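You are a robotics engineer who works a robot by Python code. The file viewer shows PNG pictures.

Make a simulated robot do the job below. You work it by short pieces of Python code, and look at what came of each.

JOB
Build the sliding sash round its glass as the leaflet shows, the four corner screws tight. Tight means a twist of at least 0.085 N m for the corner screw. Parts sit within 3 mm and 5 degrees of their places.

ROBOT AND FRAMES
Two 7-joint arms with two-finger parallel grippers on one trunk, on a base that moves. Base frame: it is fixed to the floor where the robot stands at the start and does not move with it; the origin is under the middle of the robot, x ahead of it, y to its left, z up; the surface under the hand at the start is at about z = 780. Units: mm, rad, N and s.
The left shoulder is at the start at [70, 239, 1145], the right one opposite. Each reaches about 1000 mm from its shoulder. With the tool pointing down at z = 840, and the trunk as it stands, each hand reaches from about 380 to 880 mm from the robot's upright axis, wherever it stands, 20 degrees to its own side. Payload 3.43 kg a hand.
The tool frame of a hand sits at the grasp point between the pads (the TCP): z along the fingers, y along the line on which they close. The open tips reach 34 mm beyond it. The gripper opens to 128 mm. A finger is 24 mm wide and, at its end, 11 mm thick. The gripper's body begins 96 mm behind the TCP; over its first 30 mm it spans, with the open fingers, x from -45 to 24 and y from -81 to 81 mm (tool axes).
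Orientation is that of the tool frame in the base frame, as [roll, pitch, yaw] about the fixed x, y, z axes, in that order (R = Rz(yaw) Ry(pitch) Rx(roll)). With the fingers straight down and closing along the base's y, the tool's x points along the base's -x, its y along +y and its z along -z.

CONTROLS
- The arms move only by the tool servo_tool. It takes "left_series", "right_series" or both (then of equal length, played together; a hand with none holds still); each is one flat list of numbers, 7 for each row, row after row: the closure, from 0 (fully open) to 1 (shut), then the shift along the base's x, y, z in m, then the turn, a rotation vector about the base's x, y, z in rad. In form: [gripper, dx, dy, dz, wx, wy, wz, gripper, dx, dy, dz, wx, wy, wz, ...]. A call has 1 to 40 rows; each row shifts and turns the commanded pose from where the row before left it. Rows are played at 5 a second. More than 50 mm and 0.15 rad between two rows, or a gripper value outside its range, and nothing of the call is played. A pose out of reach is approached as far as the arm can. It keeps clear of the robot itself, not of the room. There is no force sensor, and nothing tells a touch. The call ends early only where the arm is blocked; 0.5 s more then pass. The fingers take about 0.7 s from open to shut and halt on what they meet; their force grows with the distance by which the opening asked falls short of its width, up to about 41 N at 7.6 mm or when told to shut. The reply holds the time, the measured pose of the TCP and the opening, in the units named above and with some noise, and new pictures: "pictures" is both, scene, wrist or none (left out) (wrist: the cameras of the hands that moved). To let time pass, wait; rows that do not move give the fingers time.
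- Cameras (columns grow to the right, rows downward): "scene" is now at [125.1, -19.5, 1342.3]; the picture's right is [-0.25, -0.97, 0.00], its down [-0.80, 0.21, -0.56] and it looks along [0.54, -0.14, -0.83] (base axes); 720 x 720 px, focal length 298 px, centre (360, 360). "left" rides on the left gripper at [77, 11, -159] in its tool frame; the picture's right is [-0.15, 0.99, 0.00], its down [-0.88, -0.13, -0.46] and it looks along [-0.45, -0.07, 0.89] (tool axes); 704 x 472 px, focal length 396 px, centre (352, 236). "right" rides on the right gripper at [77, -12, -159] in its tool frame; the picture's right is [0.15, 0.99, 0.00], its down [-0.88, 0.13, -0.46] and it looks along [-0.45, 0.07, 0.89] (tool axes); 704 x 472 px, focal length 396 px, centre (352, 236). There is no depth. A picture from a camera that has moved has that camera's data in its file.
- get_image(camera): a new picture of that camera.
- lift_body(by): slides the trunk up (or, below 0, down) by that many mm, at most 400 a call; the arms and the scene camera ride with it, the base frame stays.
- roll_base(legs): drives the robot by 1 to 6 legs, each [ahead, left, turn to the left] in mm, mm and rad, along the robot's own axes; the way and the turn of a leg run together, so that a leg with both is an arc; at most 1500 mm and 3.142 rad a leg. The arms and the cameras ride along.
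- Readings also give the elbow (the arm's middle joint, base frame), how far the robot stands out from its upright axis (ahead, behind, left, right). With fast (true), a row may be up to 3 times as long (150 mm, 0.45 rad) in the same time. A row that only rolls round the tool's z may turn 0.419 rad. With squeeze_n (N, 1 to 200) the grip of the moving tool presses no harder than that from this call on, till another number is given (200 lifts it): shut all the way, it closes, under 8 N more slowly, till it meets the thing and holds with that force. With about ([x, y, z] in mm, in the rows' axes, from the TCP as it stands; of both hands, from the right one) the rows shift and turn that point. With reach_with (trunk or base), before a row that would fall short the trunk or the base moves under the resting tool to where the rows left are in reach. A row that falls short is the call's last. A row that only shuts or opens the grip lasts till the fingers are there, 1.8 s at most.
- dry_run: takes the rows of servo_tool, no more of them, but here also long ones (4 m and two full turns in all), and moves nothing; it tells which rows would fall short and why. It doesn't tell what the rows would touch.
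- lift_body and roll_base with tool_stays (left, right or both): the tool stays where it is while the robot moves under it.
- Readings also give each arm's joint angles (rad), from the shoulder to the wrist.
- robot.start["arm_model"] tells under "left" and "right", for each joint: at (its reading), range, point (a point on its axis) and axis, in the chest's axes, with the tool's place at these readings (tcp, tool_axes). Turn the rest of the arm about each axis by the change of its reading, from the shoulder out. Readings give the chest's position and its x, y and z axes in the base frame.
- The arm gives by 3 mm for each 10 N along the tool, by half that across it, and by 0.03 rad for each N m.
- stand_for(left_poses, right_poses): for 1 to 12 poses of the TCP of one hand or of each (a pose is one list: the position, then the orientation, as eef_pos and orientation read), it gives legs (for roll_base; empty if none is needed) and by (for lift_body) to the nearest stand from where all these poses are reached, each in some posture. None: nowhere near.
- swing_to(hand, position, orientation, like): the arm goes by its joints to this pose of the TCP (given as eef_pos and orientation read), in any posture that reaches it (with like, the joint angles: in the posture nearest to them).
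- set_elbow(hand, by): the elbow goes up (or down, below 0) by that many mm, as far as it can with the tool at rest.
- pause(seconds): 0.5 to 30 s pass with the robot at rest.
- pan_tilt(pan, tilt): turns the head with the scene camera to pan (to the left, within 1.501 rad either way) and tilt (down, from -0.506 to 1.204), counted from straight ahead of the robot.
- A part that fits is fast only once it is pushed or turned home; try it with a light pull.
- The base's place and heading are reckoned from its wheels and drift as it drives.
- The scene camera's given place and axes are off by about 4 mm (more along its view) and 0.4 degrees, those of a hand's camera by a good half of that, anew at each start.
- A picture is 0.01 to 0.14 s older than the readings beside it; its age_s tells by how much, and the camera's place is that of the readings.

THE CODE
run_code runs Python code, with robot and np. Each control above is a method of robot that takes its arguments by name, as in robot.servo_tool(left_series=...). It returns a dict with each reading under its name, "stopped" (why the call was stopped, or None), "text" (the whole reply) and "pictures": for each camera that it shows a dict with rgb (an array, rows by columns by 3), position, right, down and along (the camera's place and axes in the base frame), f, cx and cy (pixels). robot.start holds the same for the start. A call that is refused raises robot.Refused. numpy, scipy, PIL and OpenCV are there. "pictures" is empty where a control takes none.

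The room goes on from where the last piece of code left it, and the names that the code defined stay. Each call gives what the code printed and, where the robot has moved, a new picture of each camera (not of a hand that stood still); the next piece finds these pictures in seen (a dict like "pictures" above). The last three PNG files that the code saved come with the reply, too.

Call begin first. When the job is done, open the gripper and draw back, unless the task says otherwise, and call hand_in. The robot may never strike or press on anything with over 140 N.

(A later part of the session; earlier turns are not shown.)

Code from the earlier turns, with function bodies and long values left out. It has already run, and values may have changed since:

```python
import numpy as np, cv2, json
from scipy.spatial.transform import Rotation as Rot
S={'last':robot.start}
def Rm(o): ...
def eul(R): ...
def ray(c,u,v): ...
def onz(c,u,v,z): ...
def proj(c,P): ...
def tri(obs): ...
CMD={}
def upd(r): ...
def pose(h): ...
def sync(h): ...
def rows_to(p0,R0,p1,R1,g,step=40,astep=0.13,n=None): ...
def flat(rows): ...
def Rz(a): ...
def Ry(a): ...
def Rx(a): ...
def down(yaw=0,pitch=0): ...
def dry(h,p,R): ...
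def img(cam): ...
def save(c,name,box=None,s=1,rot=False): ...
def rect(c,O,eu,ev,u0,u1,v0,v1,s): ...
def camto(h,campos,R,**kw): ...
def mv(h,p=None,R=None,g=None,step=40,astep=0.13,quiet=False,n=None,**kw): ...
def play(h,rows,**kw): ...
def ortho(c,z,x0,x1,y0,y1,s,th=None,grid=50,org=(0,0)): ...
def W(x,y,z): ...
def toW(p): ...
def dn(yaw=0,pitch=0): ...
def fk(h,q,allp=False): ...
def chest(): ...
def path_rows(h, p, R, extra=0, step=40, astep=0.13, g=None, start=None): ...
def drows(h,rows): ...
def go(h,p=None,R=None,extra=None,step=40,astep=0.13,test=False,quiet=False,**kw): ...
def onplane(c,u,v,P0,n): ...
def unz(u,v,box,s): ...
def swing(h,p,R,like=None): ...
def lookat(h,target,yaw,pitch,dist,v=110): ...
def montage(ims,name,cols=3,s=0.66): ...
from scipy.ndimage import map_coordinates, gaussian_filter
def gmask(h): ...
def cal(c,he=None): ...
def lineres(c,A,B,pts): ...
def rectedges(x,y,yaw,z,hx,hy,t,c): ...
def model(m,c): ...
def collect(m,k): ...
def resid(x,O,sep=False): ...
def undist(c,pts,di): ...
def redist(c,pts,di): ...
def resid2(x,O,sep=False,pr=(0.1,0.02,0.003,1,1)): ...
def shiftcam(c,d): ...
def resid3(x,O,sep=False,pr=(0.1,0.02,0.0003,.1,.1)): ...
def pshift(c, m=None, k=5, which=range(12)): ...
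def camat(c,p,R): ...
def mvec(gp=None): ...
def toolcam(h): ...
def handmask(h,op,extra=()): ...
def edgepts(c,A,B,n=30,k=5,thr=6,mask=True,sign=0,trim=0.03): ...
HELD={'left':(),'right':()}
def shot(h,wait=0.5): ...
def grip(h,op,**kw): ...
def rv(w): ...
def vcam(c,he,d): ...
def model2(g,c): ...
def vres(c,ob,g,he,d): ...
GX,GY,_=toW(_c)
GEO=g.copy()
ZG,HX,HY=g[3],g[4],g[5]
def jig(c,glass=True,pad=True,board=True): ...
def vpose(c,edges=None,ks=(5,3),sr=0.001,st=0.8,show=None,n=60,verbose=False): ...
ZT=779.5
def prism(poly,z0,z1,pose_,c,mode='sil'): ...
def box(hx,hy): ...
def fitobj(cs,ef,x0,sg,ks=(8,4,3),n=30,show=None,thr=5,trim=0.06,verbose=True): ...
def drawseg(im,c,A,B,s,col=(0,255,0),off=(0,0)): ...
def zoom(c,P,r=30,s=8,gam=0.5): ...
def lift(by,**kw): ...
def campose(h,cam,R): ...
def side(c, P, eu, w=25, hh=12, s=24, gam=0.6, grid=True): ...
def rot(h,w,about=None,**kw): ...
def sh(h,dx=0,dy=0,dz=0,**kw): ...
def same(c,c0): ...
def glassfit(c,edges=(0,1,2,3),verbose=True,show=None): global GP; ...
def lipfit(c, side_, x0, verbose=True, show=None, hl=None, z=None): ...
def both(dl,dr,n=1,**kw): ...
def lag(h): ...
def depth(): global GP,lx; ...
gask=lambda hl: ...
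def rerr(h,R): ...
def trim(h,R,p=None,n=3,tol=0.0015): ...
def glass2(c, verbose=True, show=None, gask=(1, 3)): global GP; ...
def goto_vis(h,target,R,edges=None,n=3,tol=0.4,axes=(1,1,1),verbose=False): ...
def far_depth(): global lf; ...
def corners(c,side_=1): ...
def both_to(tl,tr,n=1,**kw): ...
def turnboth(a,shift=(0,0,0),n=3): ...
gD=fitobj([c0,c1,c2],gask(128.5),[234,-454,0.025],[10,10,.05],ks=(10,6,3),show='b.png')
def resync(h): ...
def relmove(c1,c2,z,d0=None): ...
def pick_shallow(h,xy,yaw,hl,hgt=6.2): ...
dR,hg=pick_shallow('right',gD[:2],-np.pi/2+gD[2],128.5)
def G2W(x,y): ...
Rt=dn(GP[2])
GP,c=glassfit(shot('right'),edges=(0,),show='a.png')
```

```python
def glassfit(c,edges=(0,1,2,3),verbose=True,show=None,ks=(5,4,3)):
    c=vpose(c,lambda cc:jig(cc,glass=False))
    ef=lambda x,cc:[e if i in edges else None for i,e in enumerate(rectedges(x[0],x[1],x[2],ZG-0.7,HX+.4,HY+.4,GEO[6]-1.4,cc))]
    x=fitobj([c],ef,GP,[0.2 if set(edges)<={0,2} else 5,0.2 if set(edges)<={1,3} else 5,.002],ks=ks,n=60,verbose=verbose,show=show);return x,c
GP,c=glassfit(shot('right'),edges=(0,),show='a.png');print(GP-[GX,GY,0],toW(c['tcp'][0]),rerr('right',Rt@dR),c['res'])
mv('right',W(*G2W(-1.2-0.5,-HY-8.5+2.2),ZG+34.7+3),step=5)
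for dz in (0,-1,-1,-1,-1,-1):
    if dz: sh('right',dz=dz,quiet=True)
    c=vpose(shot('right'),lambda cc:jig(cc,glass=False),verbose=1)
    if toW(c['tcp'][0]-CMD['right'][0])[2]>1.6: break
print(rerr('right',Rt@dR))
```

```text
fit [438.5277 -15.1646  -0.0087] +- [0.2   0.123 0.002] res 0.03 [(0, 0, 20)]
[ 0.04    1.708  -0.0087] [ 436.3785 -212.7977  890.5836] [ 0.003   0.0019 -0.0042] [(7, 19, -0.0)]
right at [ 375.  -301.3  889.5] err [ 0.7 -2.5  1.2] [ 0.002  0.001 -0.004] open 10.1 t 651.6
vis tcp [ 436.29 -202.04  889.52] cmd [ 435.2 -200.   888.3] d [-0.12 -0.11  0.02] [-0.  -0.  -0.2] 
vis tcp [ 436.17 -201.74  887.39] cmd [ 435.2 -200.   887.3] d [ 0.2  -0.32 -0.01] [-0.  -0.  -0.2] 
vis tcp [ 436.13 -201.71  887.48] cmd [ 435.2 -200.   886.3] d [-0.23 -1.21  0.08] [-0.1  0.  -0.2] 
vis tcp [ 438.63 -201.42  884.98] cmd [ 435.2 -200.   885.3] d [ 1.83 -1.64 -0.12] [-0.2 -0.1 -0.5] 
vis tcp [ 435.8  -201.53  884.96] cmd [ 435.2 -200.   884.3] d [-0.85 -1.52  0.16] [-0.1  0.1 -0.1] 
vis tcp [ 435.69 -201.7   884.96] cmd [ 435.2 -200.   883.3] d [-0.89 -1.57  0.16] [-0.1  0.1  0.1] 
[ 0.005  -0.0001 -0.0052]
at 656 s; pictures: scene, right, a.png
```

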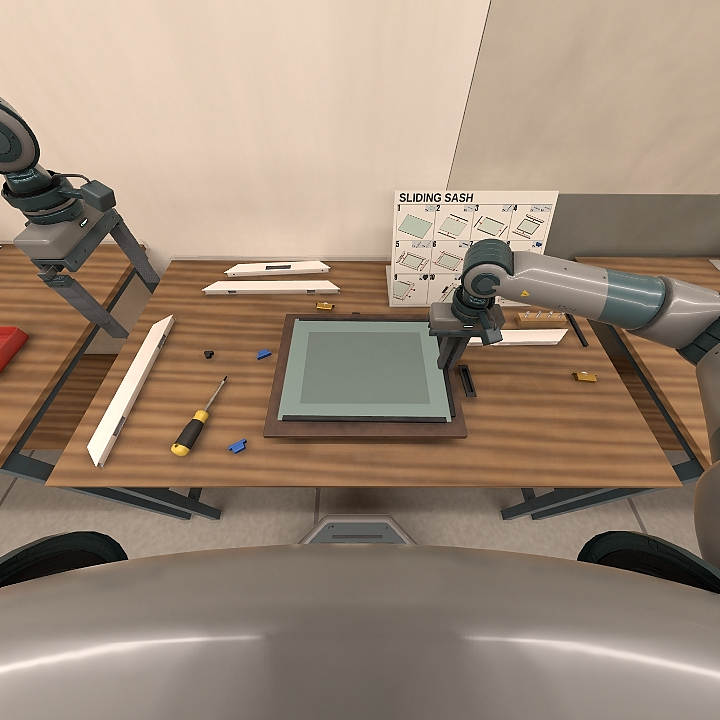

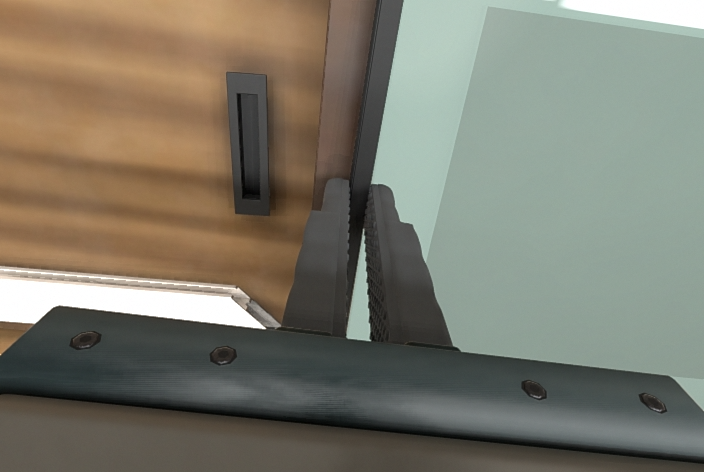

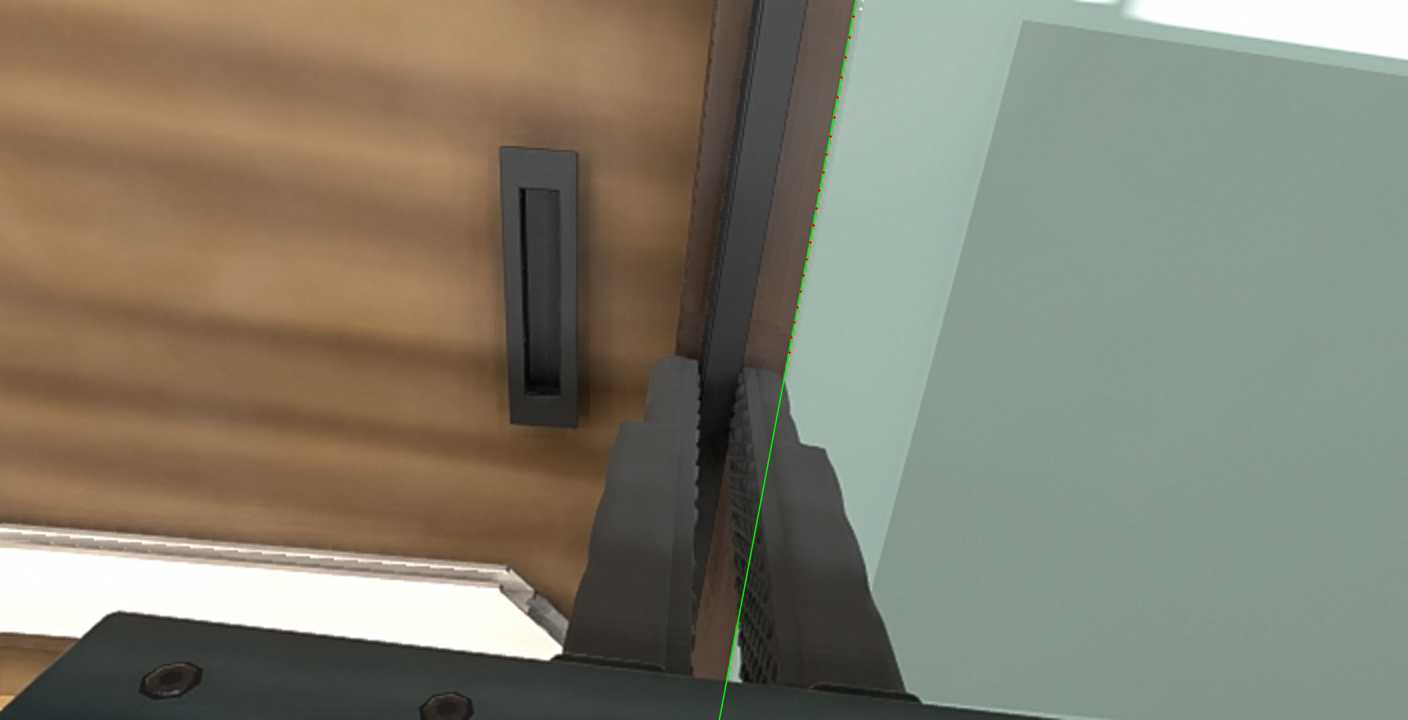

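```python
sh('right',dz=2.2,quiet=True)
for i in range(6):
    sh('right',dy=2,quiet=True)
    c=vpose(shot('right'),lambda cc:jig(cc,glass=False))
    print(toW(c['tcp'][0]).round(2),'lag',(toW(c['tcp'][0]-CMD['right'][0])).round(1),rerr('right',CMD['right'][1]).round(3),c['open'])
```

```text
[ 435.57 -199.59  885.56] lag [ 0.3 -1.6  0.1] [-0.    -0.001  0.002] 10.1
[ 435.44 -198.63  884.96] lag [ 0.2 -2.7 -0.5] [-0.    -0.001  0.002] 10.2
[ 435.59 -195.93  885.47] lag [ 0.4 -2.   0. ] [ 0.003 -0.001 -0.004] 10.1
[ 435.48 -194.15  885.18] lag [ 0.3 -2.2 -0.3] [ 0.003 -0.001 -0.004] 10.1
[ 435.48 -192.3   884.88] lag [ 0.3 -2.3 -0.6] [ 0.     0.001 -0.001] 10.2
[ 435.53 -191.92  884.88] lag [ 0.3 -4.  -0.6] [ 0.001  0.003 -0.003] 10.2
at 663 s; pictures: scene, right
```

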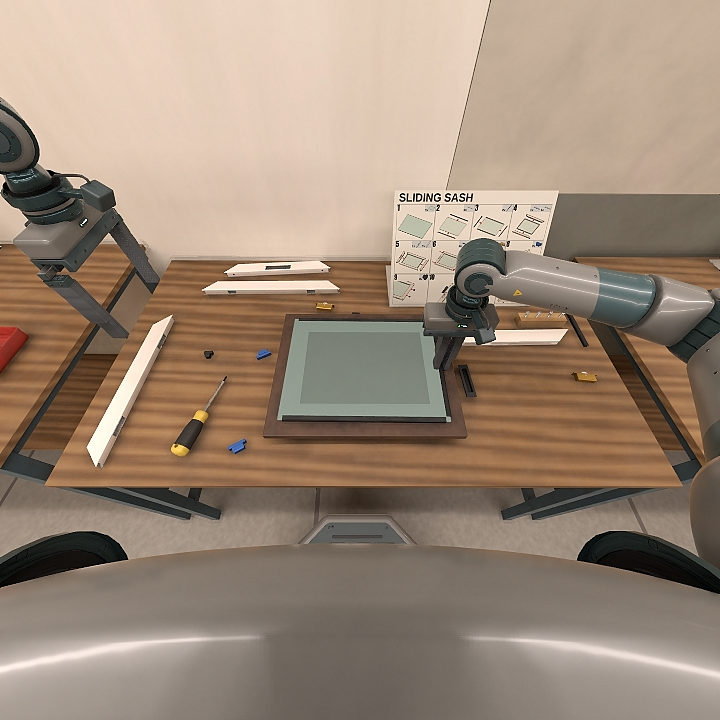

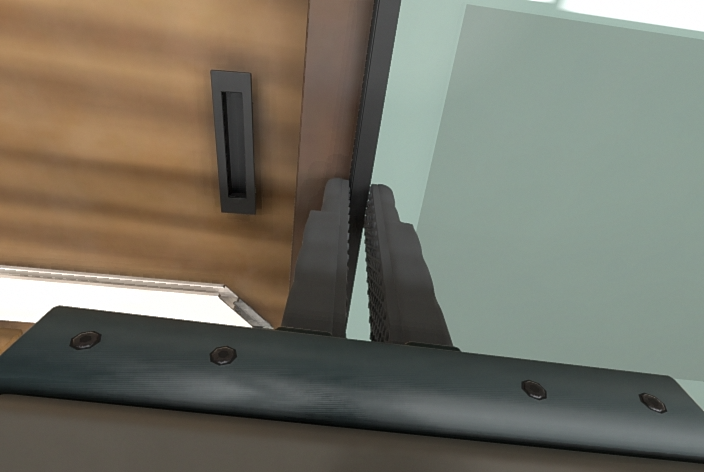

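```python
sh('right',dy=0.7,quiet=True)
grip('right',20,squeeze_n=200);HELD['right']=();sh('right',dz=45,step=15,quiet=True)
go('right',W(GX,GY-HY-10,940),dn(-np.pi/2),quiet=True)
c=vpose(shot('right'),lambda cc:jig(cc,glass=False),verbose=2)
save(np.hstack([ortho(c,ZG+0.5,X-20,X+20,GY-HY-15,GY-HY+25,12,grid=5) for X in (GX+HX-5,GX-HX+5)]),'a.png')
lr=lipfit(c,0,[169,0,-0.008])
go('right',W(450,-450,1000),dn(-0.3),quiet=True);grip('right',28)
lift(-80)
go('right',W(570,-605,900),dn(-0.3),quiet=True);c1=shot('right')
save(ortho(c1,786,500,850,-700,-400,3),'b.png')
```

```text
vis tcp [ 438.57 -206.78  939.87] cmd [ 438.5 -205.4  940. ] d [-0.28  0.83 -0.63] [-0.  -0.7  0.2] [(4, 55, -0.01), (5, 12, 0.01), (7, 5, -0.07), (8, 44, -0.01), (9, 19, -0.02), (11, 12, 0.01)]
fit [168.5444  -1.5563  -0.0106] +- [0.069 0.055 0.001] res 0.28 [(0, 0, 40), (0, 1, 40), (0, 2, 40)]
chest [-66.2, 15.7, 1150.3]
at 677 s; pictures: scene, right, left, a.png, b.png
```

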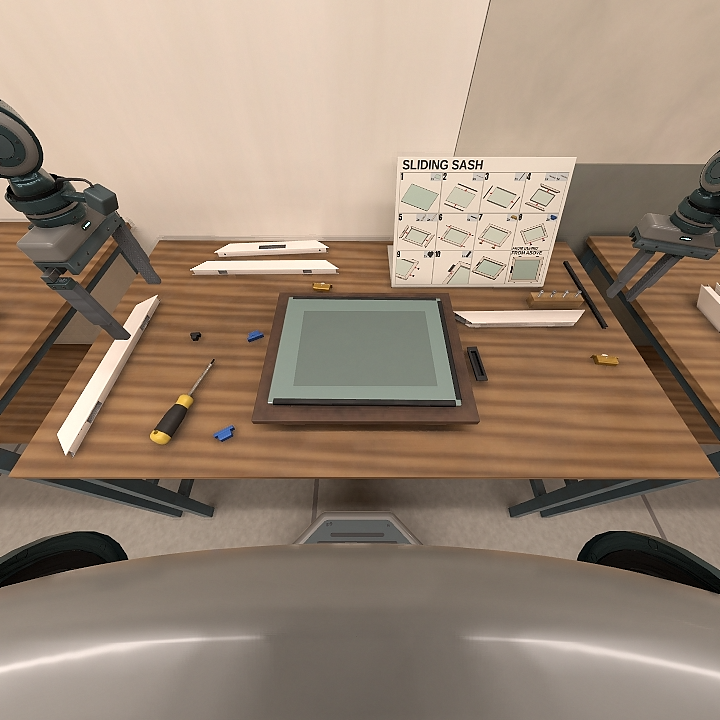

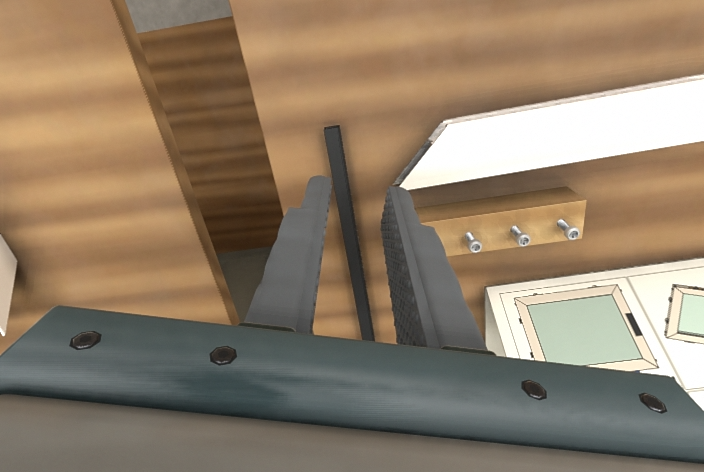

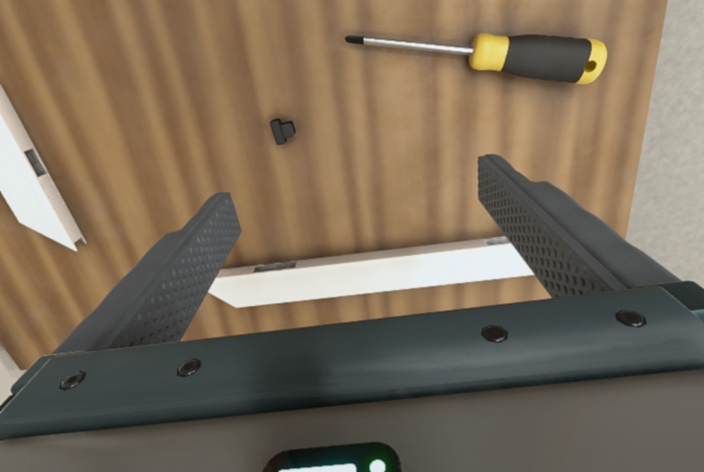

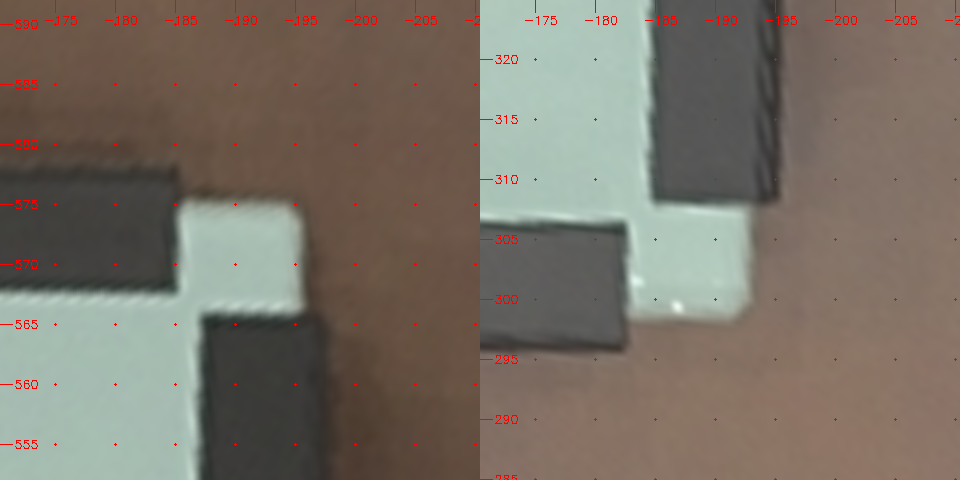

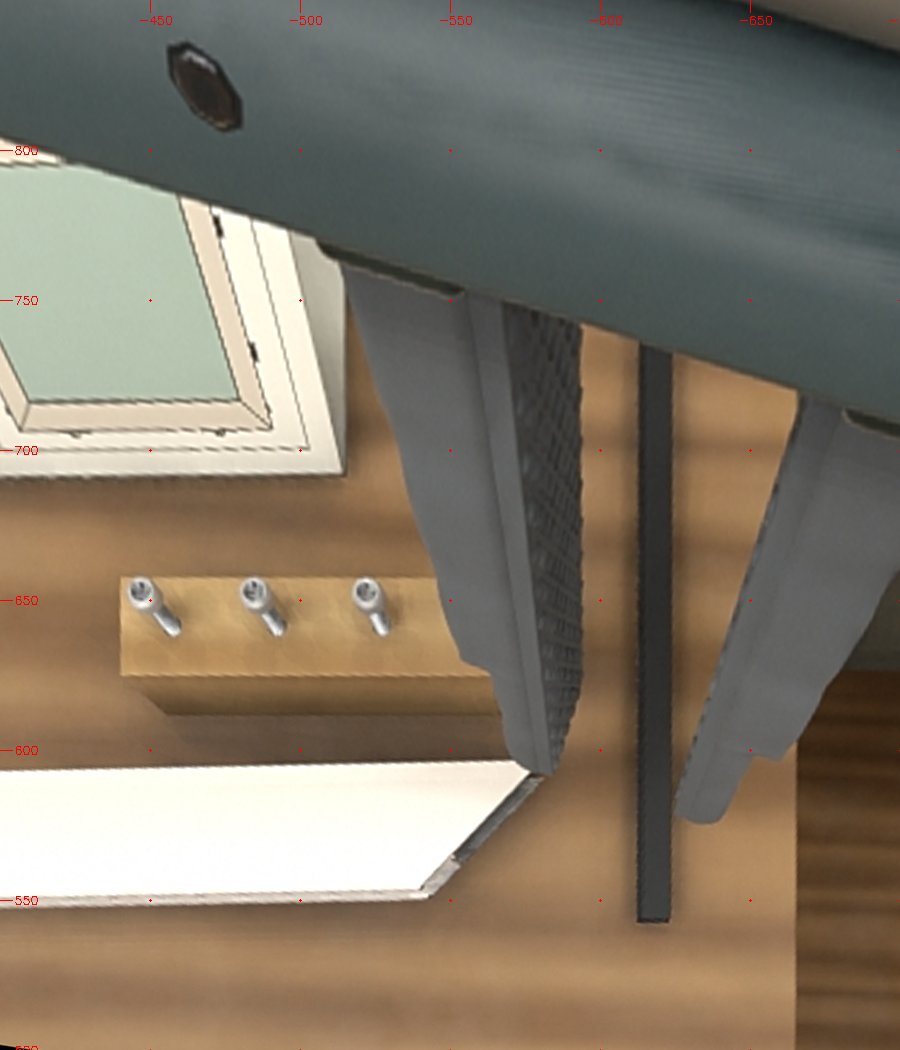

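```python
go('right',W(620,-618,880),dn(0),quiet=True);c2=shot('right')
gC=fitobj([c1,c2],gask(128.5),[671,-618,np.pi/2],[10,10,.05],ks=(8,5,3))
yc=gC[1]+(620-gC[0])*(gC[2]-np.pi/2);e=toW(pose('right')[0]-CMD['right'][0]);print(e)
grip('right',24)
mv('right',W(620,yc-e[1],ZT+34.7+20),step=15);c=shot('right');x=fitobj([c],gask(128.5),gC,[.1,4,.02],ks=(8,4,3));assert abs(x[1]-gC[1])<3
mv('right',W(620,yc-e[1],ZT+34.7+2),step=8);print(grip('right',0,squeeze_n=12))
sh('right',dz=4,quiet=True);sh('right',dx=-90,step=15);sh('right',dz=-4.5,quiet=True);grip('right',24,squeeze_n=200);sh('right',dz=70,step=15)
c1=shot('right');go('right',W(490,-618,890),dn(0),quiet=True);c2=shot('right')
gC=fitobj([c1,c2],gask(128.5),gC-[90,0,0],[10,10,.05],ks=(8,5,3),show='a.png')
```

```text
extra 0 right hand would fall short: row 2, 3 (row 2: joint 7 at its end (1 is at the shoulder); short by 5.0 mm and 0.035 rad; another posture of the arm reaches the last pose; with reach_with the robot looks for a place from which the rows are in reach)
fit [ 672.2495 -617.9928    1.5704] +- [0.053 0.088 0.001] res 0.08 [(0, 1, 22), (0, 2, 30), (0, 3, 16), (1, 1, 25), (1, 2, 30), (1, 3, 14)]
[ 0.3915  1.7644 -0.8   ]
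right at [ 452.6 -748.7  834.1] err [-0.1  2.  -0.1] [ 0.003 -0.002 -0.002] open 24.1 t 689.9
fit [ 671.9693 -617.6255    1.5689] +- [0.051 0.124 0.002] res 0.23 [(0, 1, 20), (0, 2, 30), (0, 3, 11)]
right at [ 453.6 -749.4  815.4] err [ 0.9  1.3 -0.8] [ 0.003  0.    -0.002] open 24.1 t 691.4
10.4
right at [ 365.2 -727.2  819.6] err [-0.1  1.9 -0.6] [ 0.004 -0.003 -0.001] open 10.4 t 695.2
right at [ 366.3 -728.5  850.4] err [  1.    0.6 -35.3] [ 0.003  0.    -0.001] open 24.6 t 697.4
t: 697.4
left_eef_pos: [530.0, 280.6, 980.3]
left_orientation: [-3.136, -0.004, -1.818]
left_opening: 127.5
left_joint angles: [1.609, 1.178, -1.436, 1.993, -1.491, 1.71, -0.756]
left_elbow: [334.3, 559.2, 1165.3]
right_eef_pos: [366.3, -728.5, 850.4]
right_orientation: [3.139, -0.001, 2.898]
right_opening: 24.6
right_joint angles: [0.749, 0.852, -0.162, 1.288, -2.334, 2.007, 3.025]
right_elbow: [76.0, -593.3, 965.9]
right hand out of reach, approached as far as the arm can: row 3 (row 3: joint 6, 7 at its end (1 is at the shoulder); short by 7.0 mm and 0.0 rad)
right joints allow a turn about the tool's z of: [0.0, -6.109]
trunk travel left (down, up): [-634.0, 306.0]
robot x, y, heading: [-70.4, 17.6, -0.242]
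stands out: [649.0, 299.0, 699.0, 684.0]
chest position: [-64.8, 15.5, 1153.2]
chest axes: [[0.9709, -0.2397, -0.0035], [0.2397, 0.9709, 0.0002], [0.0034, -0.001, 1.0]]
head pan, tilt: [0.0, 0.97]
Traceback (most recent call last):
  File "code80", line 8, in <module>
    sh('right',dz=4,quiet=True);sh('right',dx=-90,step=15);sh('right',dz=-4.5,quiet=True);grip('right',24,squeeze_n=200);sh('right',dz=70,step=15)
                                                                                                                         ~~^^^^^^^^^^^^^^^^^^^^^^^
  File "code47", line 7, in sh
    def sh(h,dx=0,dy=0,dz=0,**kw): return mv(h,CMD[h][0]+W(dx,dy,dz),**kw)
                                          ~~^^^^^^^^^^^^^^^^^^^^^^^^^^^^^^
  File "code11", line 12, in mv
    print(r['text']); sync(h); raise RuntimeError('move fell short')
                               ^^^^^^^^^^^^^^^^^^^^^^^^^^^^^^^^^^^^^
RuntimeError: move fell short
at 697 s; pictures: scene, right
```

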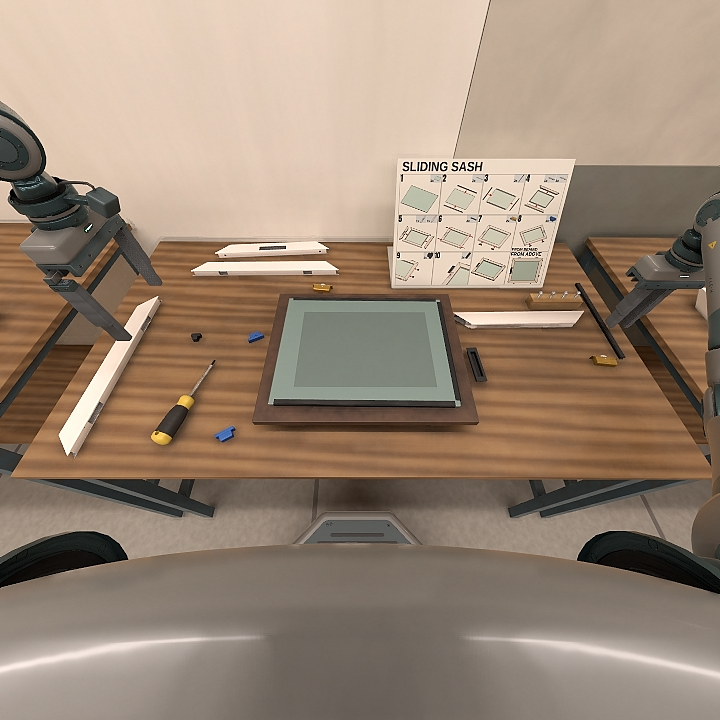

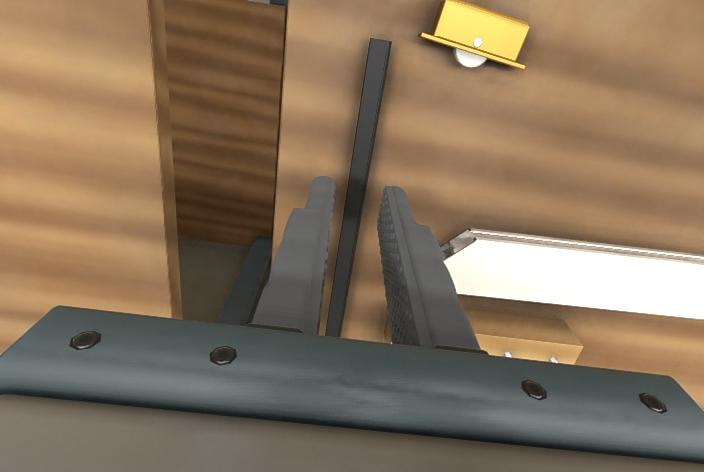

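```python
c1=shot('right')
lift(70)
swing('right',W(500,-560,950),dn(-np.pi),like=[1.6,1.0,-1.5,1.5,-1.55,1.55,0.2])
lift(-50)
go('right',W(600,-618,890),dn(-np.pi),quiet=True,extra=0);c2=shot('right')
go('right',W(650,-618,890),dn(-np.pi),quiet=True,extra=0);c3=shot('right')
gC=fitobj([c1,c2,c3],gask(128.5),[582,-617,np.pi/2],[10,10,.05],ks=(8,5,3),show='a.png')
```

```text
chest [-64.3, 15.8, 1222.3]
right W [ 500.1 -561.1  950.2] err [ 0.1 -1.1  0.2] [0.002 0.001 0.004] q [ 1.44  1.24 -1.48  1.56 -1.61  1.53  0.32] t 703.8
chest [-65.3, 15.0, 1171.6]
fit [ 581.7394 -617.8685    1.5705] +- [0.055 0.049 0.001] res 0.37 [(0, 1, 22), (0, 2, 30), (0, 3, 15), (1, 1, 21), (1, 3, 30), (2, 0, 21), (2, 1, 10), (2, 3, 24)]
at 708 s; pictures: scene, right, left
```

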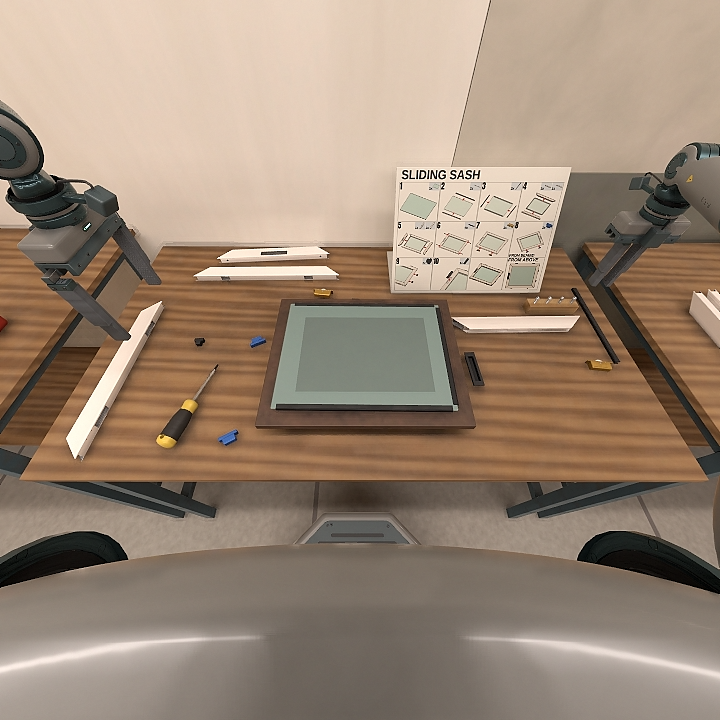

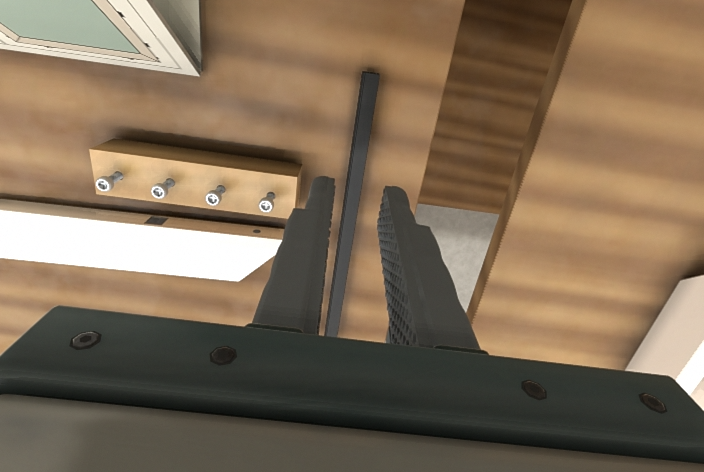

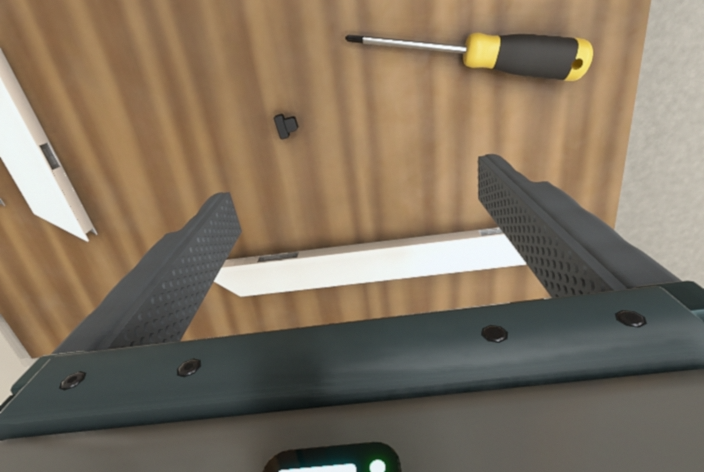

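```python
go('left',W(430,480,1000),dn(np.pi/2),quiet=True)
go('right',W(*gC[:2],880),dn(-np.pi),quiet=True,extra=0)
dR,hg=pick_shallow('right',gC[:2],-np.pi,128.5)
assert S['last']['right_opening']>9
sh('right',dz=100,step=20,quiet=True)
GP[2]=-0.0095;Rt=dn(-np.pi+GP[2])
go('right',W(450,-400,930),Rt,step=25,quiet=True,extra=0)
go('right',W(*G2W(0,HY+22),930),Rt,step=25,quiet=True,extra=0)
go('right',W(*G2W(0,HY+18),ZG+34.7+5),Rt@dR,step=10,extra=0)
GP,c=glassfit(shot('right'),edges=(2,));print(GP-[GX,GY,0],toW(c['tcp'][0]),rerr('right',Rt@dR),c['res'])
```

```text
lateral -0.82 dyaw -0.0012
1 [ 582.2 -618.   815.1] [ 0.95 -0.25 -2.36]
-1 [ 581.2 -618.3  813.8] [-0.06 -0.37 -0.76]
-2.5 [ 581.2 -618.1  813.9] [-0.12  0.2  -0.03]
 up 5.2 [-0.08  1.06  4.3 ] 818.0
 up 6.91 [-0.02  0.78  6.33] 819.5
open 10.6 height 5.81 rot [-0.0016  0.005  -0.006 ] tcp [ 581.7 -616.4  819.1]
open 10.6
right W [440.4 183.3 889.1] err [ 0.1  1.9 -1.2] [-0.002 -0.003 -0.005] q [ 1.46 -0.12 -1.56  1.49 -1.68  1.58  1.63] t 733.0
fit [438.5277 -16.0471  -0.0095] +- [0.2   0.123 0.002] res 0.03 [(0, 2, 20)]
[ 0.04    0.8255 -0.0095] [440.6389 183.2794 889.2088] [-0.0011 -0.003  -0.0055] [(5, 17, -0.01)]
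at 733 s; pictures: scene, right, left
```

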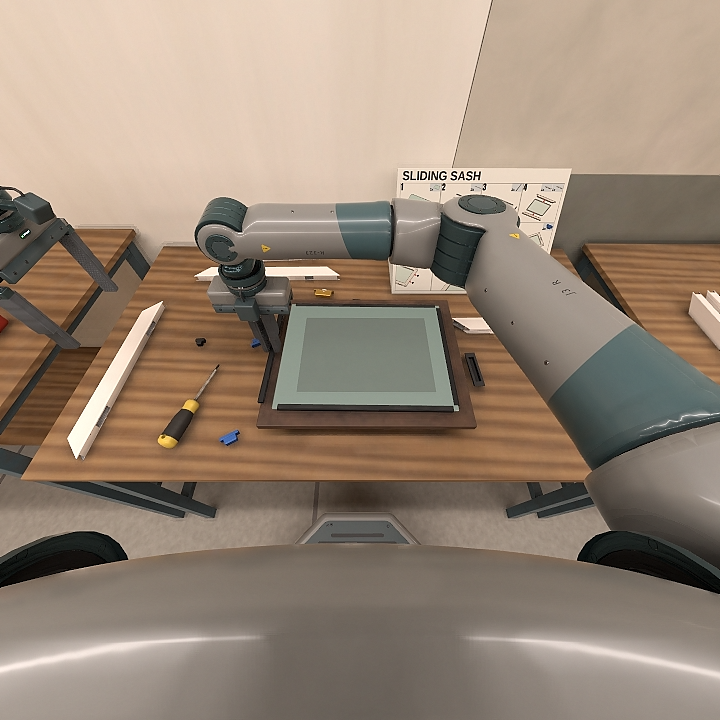

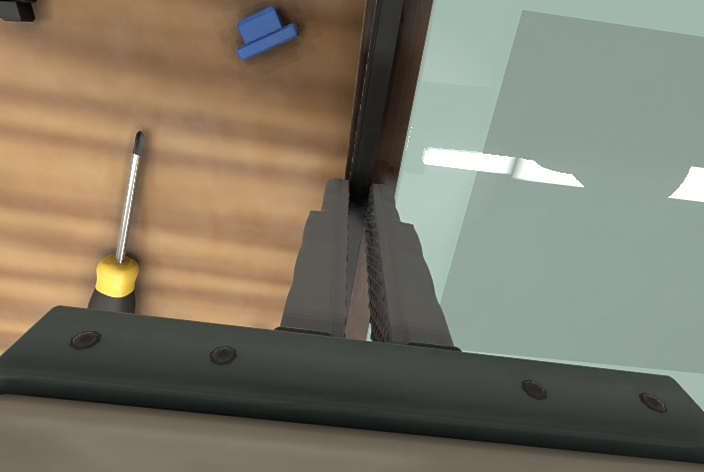

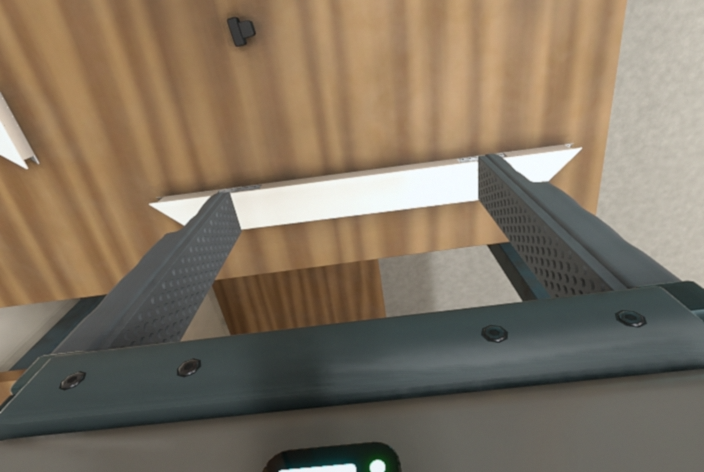

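```python
mv('right',W(*G2W(0,HY+8.5-1.9),ZG+34.7+3.5),rv(W(0,0.002,0.005))@CMD['right'][1],step=5)
for dz in (0,-1,-1,-1,-1,-1,-1):
    if dz: sh('right',dz=dz,quiet=True)
    c=vpose(shot('right'),lambda cc:jig(cc,glass=False),verbose=1)
    if toW(c['tcp'][0]-CMD['right'][0])[2]>0.6: break
print(rerr('right',Rt@dR))
```

```text
right at [469.2  59.6 888.3] err [ 1.2  1.4 -0.5] [ 0.001  0.004 -0.004] open 10.6 t 734.4
vis tcp [441.07 171.35 888.23] cmd [440.3 169.1 888.8] d [0.12 0.53 0.03] [ 0.  -0.   0.6] 
vis tcp [441.18 171.36 886.16] cmd [440.3 169.1 887.8] d [-0.1  -1.07 -0.04] [-0.1  0.   0.4] 
vis tcp [441.17 171.27 885.04] cmd [440.3 169.1 886.8] d [ 0.74 -0.85  0.04] [-0.1 -0.1  0.5] 
vis tcp [440.76 171.29 884.6 ] cmd [440.3 169.1 885.8] d [ 0.34 -0.83  0.  ] [-0.1 -0.   0.5] 
vis tcp [440.65 171.23 884.59] cmd [440.3 169.1 884.8] d [ 0.22 -0.9  -0.01] [-0.  -0.  -0.2] 
vis tcp [440.54 171.18 885.97] cmd [440.3 169.1 883.8] d [-0.29 -0.12 -0.03] [ 0.   0.  -0.2] 
[-0.0019  0.004   0.0035]
at 740 s; pictures: scene, right
```

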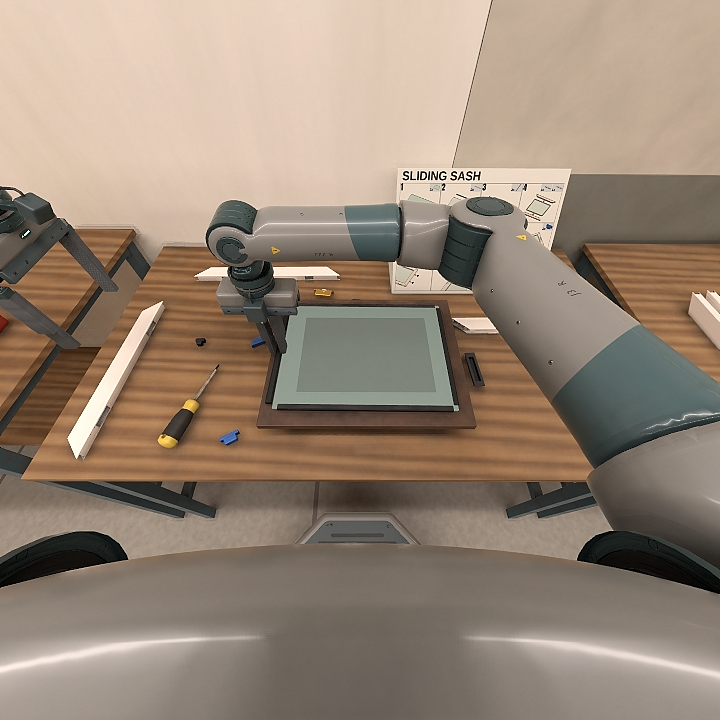

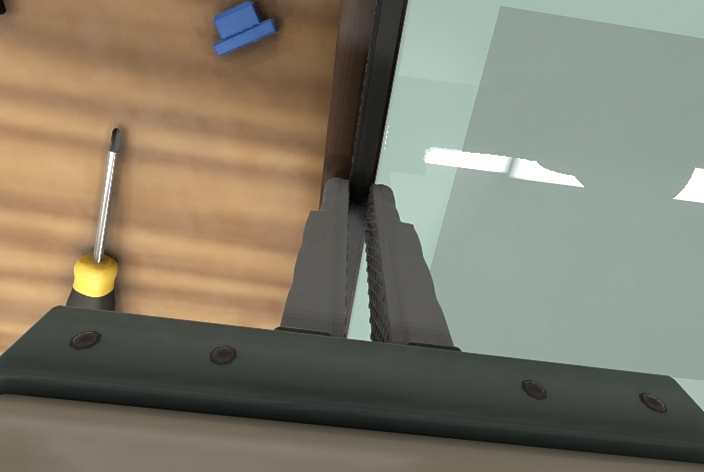

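```python
sh('right',dz=2.2,dx=-0.4,quiet=True)
for i in range(7):
    sh('right',dy=-2 if i<5 else -1.5,quiet=True)
    c=vpose(shot('right'),lambda cc:jig(cc,glass=False));l=toW(c['tcp'][0]-CMD['right'][0])
    print(toW(c['tcp'][0]).round(2),'lag',l.round(1),rerr('right',CMD['right'][1]).round(3),c['open'])
    if l[1]>4: break
```

```text
[440.01 169.36 884.75] lag [ 0.1  2.3 -1.2] [-0.002  0.004 -0.001] 10.6
[440.15 167.34 884.24] lag [ 0.3  2.3 -1.7] [ 0.     0.004 -0.004] 10.6
[439.93 165.93 885.73] lag [ 0.   2.9 -0.2] [ 0.003  0.003 -0.003] 10.6
[439.53 165.55 886.  ] lag [-0.4  4.5  0. ] [ 0.004  0.003 -0.003] 10.6
at 745 s; pictures: scene, right
```

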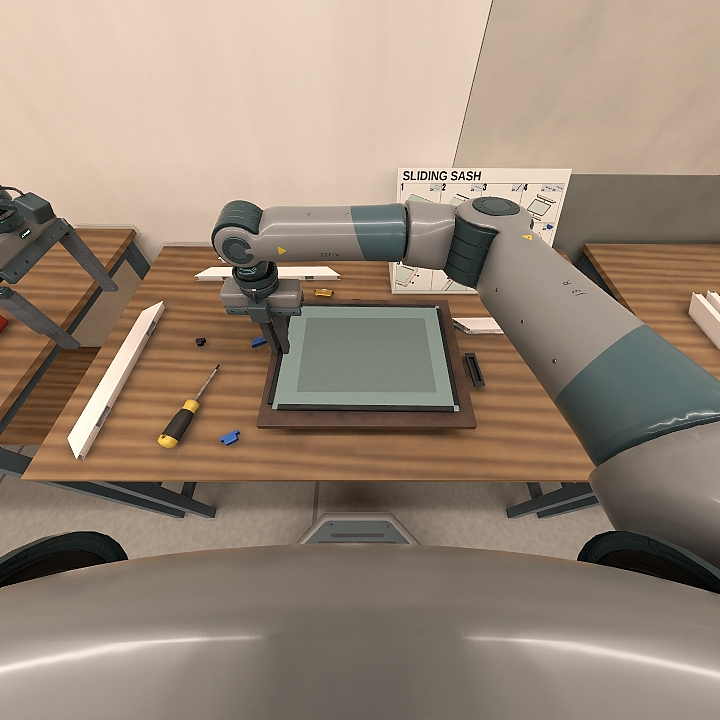

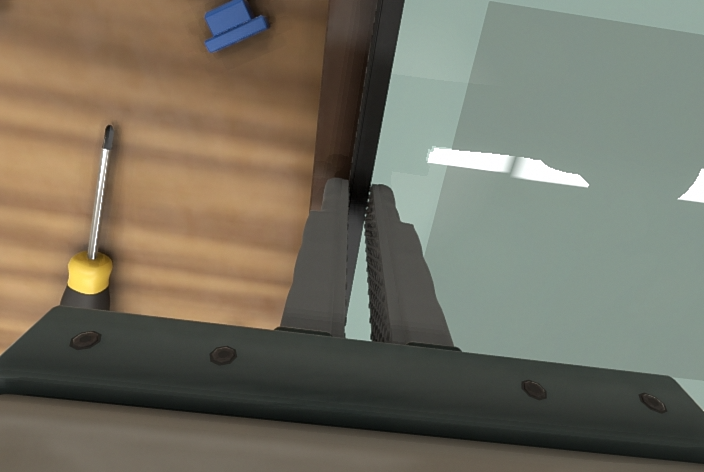

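```python
sh('right',dy=1.5,quiet=True)
go('left',W(380,450,980),dn(-0.3,0.3))
p,R=campose('left',W(220,400,920),dn(-1.0,1.3));go('left',p,R,test=True)
p,R=campose('left',W(215,370,ZG-2),dn(-1.0,1.3));go('left',p,R,test=True)
p,R=campose('left',W(438,440,ZG-2),dn(-np.pi/2,1.3));go('left',p,R,test=True)
```

```text
left W [378.5 451.1 980.3] err [-1.5  1.1  0.3] [-0.003  0.     0.002] q [ 1.46  1.56 -1.35  2.28 -1.62  1.38 -2.71] t 749.1
extra 0 left hand would fall short: row 5, 9 (row 5: joint 7 at its end (1 is at the shoulder); short by 21.0 mm and 0.122 rad; another posture of the arm reaches the last pose; with reach_with the robot looks for a place from which the rows are in reach)
ok extra -1
extra 0 left hand would fall short: row 9, 10 (row 9: joint 4, 5 at its end (1 is at the shoulder); short by 23.0 mm and 0.105 rad; another posture of the arm reaches the last pose; with reach_with the robot looks for a place from which the rows are in reach)
ok extra -1
extra 0 left hand would fall short: row 3, 4, 5, 6, 7, 8, 9, 10, 11, 12, 13 (row 3: joint 7 at its end (1 is at the shoulder); short by 13.0 mm and 0.087 rad; another posture of the arm reaches the last pose; with reach_with the robot looks for a place from which the rows are in reach)
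ok extra -1
at 749 s; pictures: scene, left
```

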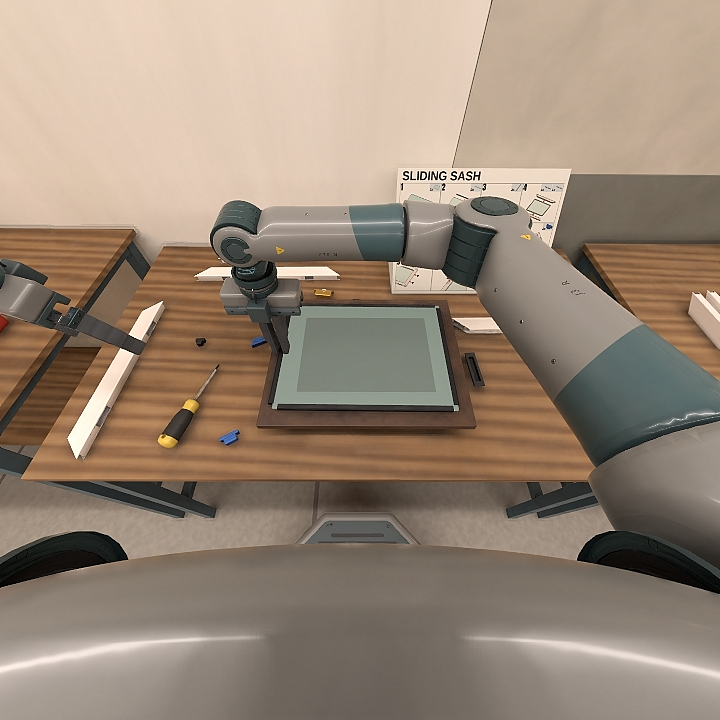

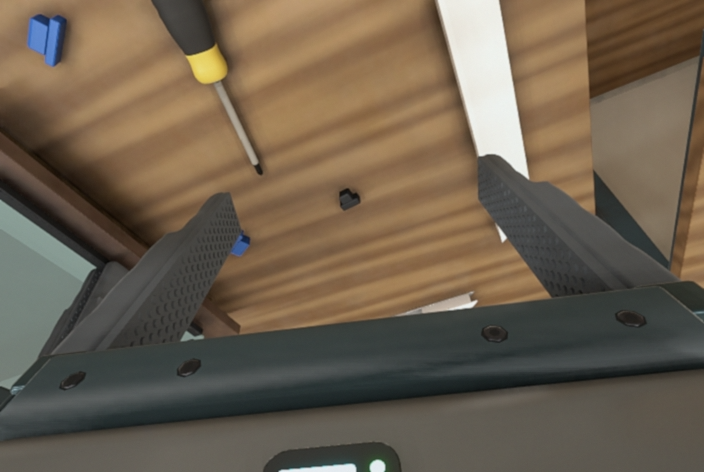

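```python
go('left',W(430,450,980),dn(-np.pi/2,0.4),extra=-1)
p,R=campose('left',W(438,500,920),dn(-np.pi/2,1.3));go('left',p,R,extra=0)
p,R=campose('left',W(438,440,ZG-2),dn(-np.pi/2,1.3));go('left',p,R,extra=0,step=20)
c=shot('left');print(toW(c['position']))
save(np.vstack([side(c,(X,GY+HY+5,ZG-2),(-1,0,0),w=35,hh=10,s=18) for X in (GX+HX-15,GX,GX-HX+15)]),'a.png')
```

```text
left W [429.8 450.1 980.7] err [-0.2  0.1  0.7] [0.002 0.002 0.003] q [ 1.46  1.39 -1.39  1.83 -1.22  1.47  2.01] t 757.6
left W [424.  323.7 950.8] err [-3.  -0.   1.4] [0.001 0.004 0.007] q [ 1.06  1.34 -1.38  1.74 -0.34  1.1   1.38] t 759.6
left W [426.2 264.  877.2] err [-0.8  0.2 -0.8] [-0.005  0.006  0.003] q [ 0.98  1.22 -1.45  1.75 -0.35  0.94  1.28] t 761.2
[436.3075 440.318  847.122 ]
at 762 s; pictures: scene, left, a.png
```

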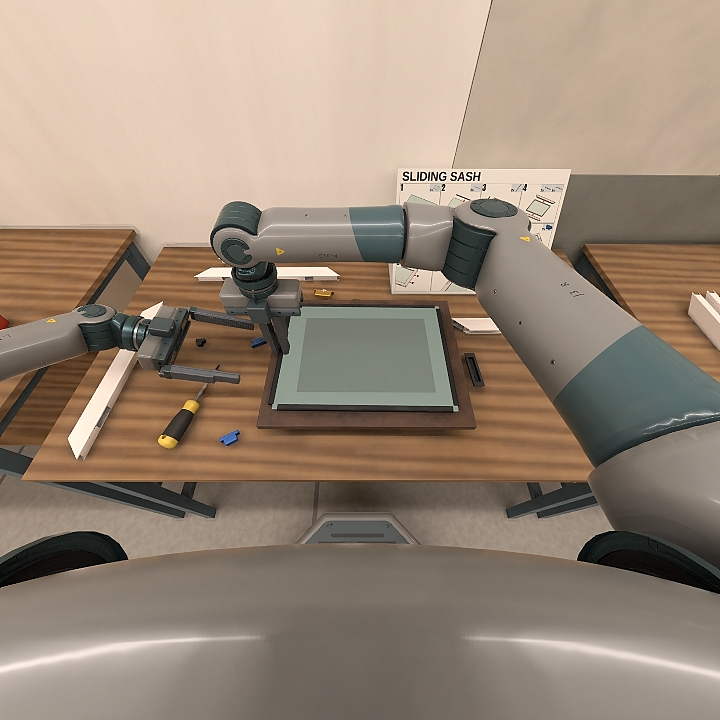

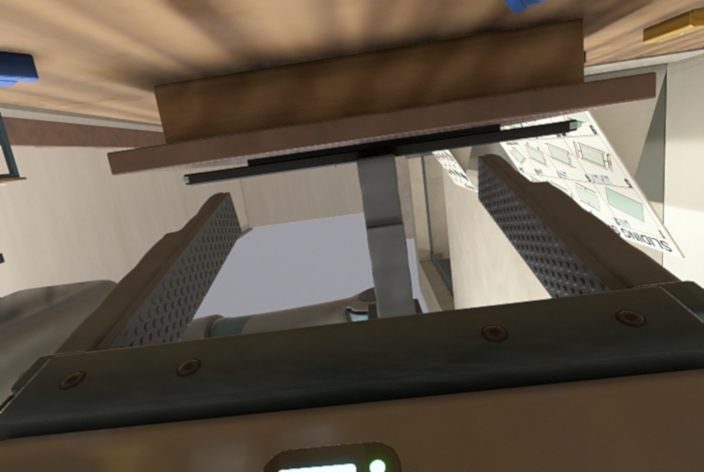

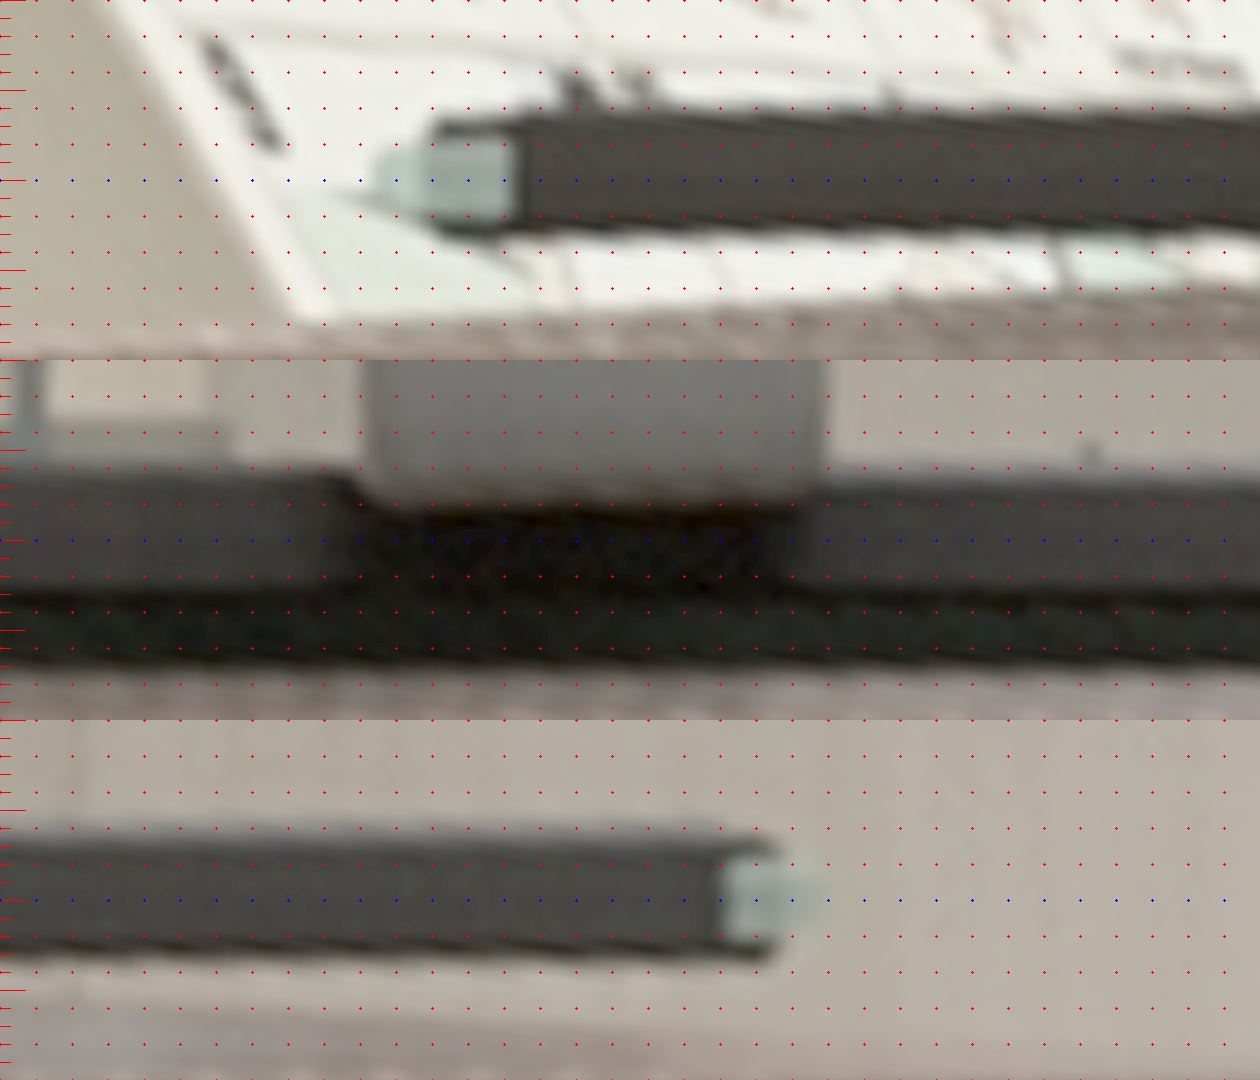

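```python
print(grip('right',0,squeeze_n=1.5))
for i in range(6):
    sh('right',dy=-1.5,quiet=True)
    c=vpose(shot('right'),lambda cc:jig(cc,glass=False));l=toW(c['tcp'][0]-CMD['right'][0])
    print(toW(c['tcp'][0]).round(2),'lag',l.round(1),rerr('right',CMD['right'][1]).round(3),c['open'])
    if l[1]>4.6: break
c=shot('left');save(np.vstack([side(c,(X,GY+HY+2,ZG-2),(-1,0,0),w=35,hh=10,s=18) for X in (GX+HX-15,GX,GX-HX+15)]),'a.png')
```

```text
10.7
[440.29 163.49 884.88] lag [ 0.4  2.4 -1.1] [-0.004  0.005 -0.004] 11.0
[440.45 162.47 883.88] lag [ 0.6  2.9 -2.1] [-0.003  0.005 -0.004] 11.0
[440.86 159.86 885.74] lag [ 1.   1.8 -0.2] [-0.003  0.003 -0.003] 11.0
[440.59 159.44 884.63] lag [ 0.7  2.9 -1.3] [ 0.002 -0.002 -0.002] 11.0
[439.33 159.35 885.04] lag [-0.6  4.3 -0.9] [ 0.004  0.001 -0.001] 10.9
[439.43 159.27 885.04] lag [-0.5  5.7 -0.9] [ 0.006  0.003 -0.001] 10.9
at 769 s; pictures: scene, right, a.png
```

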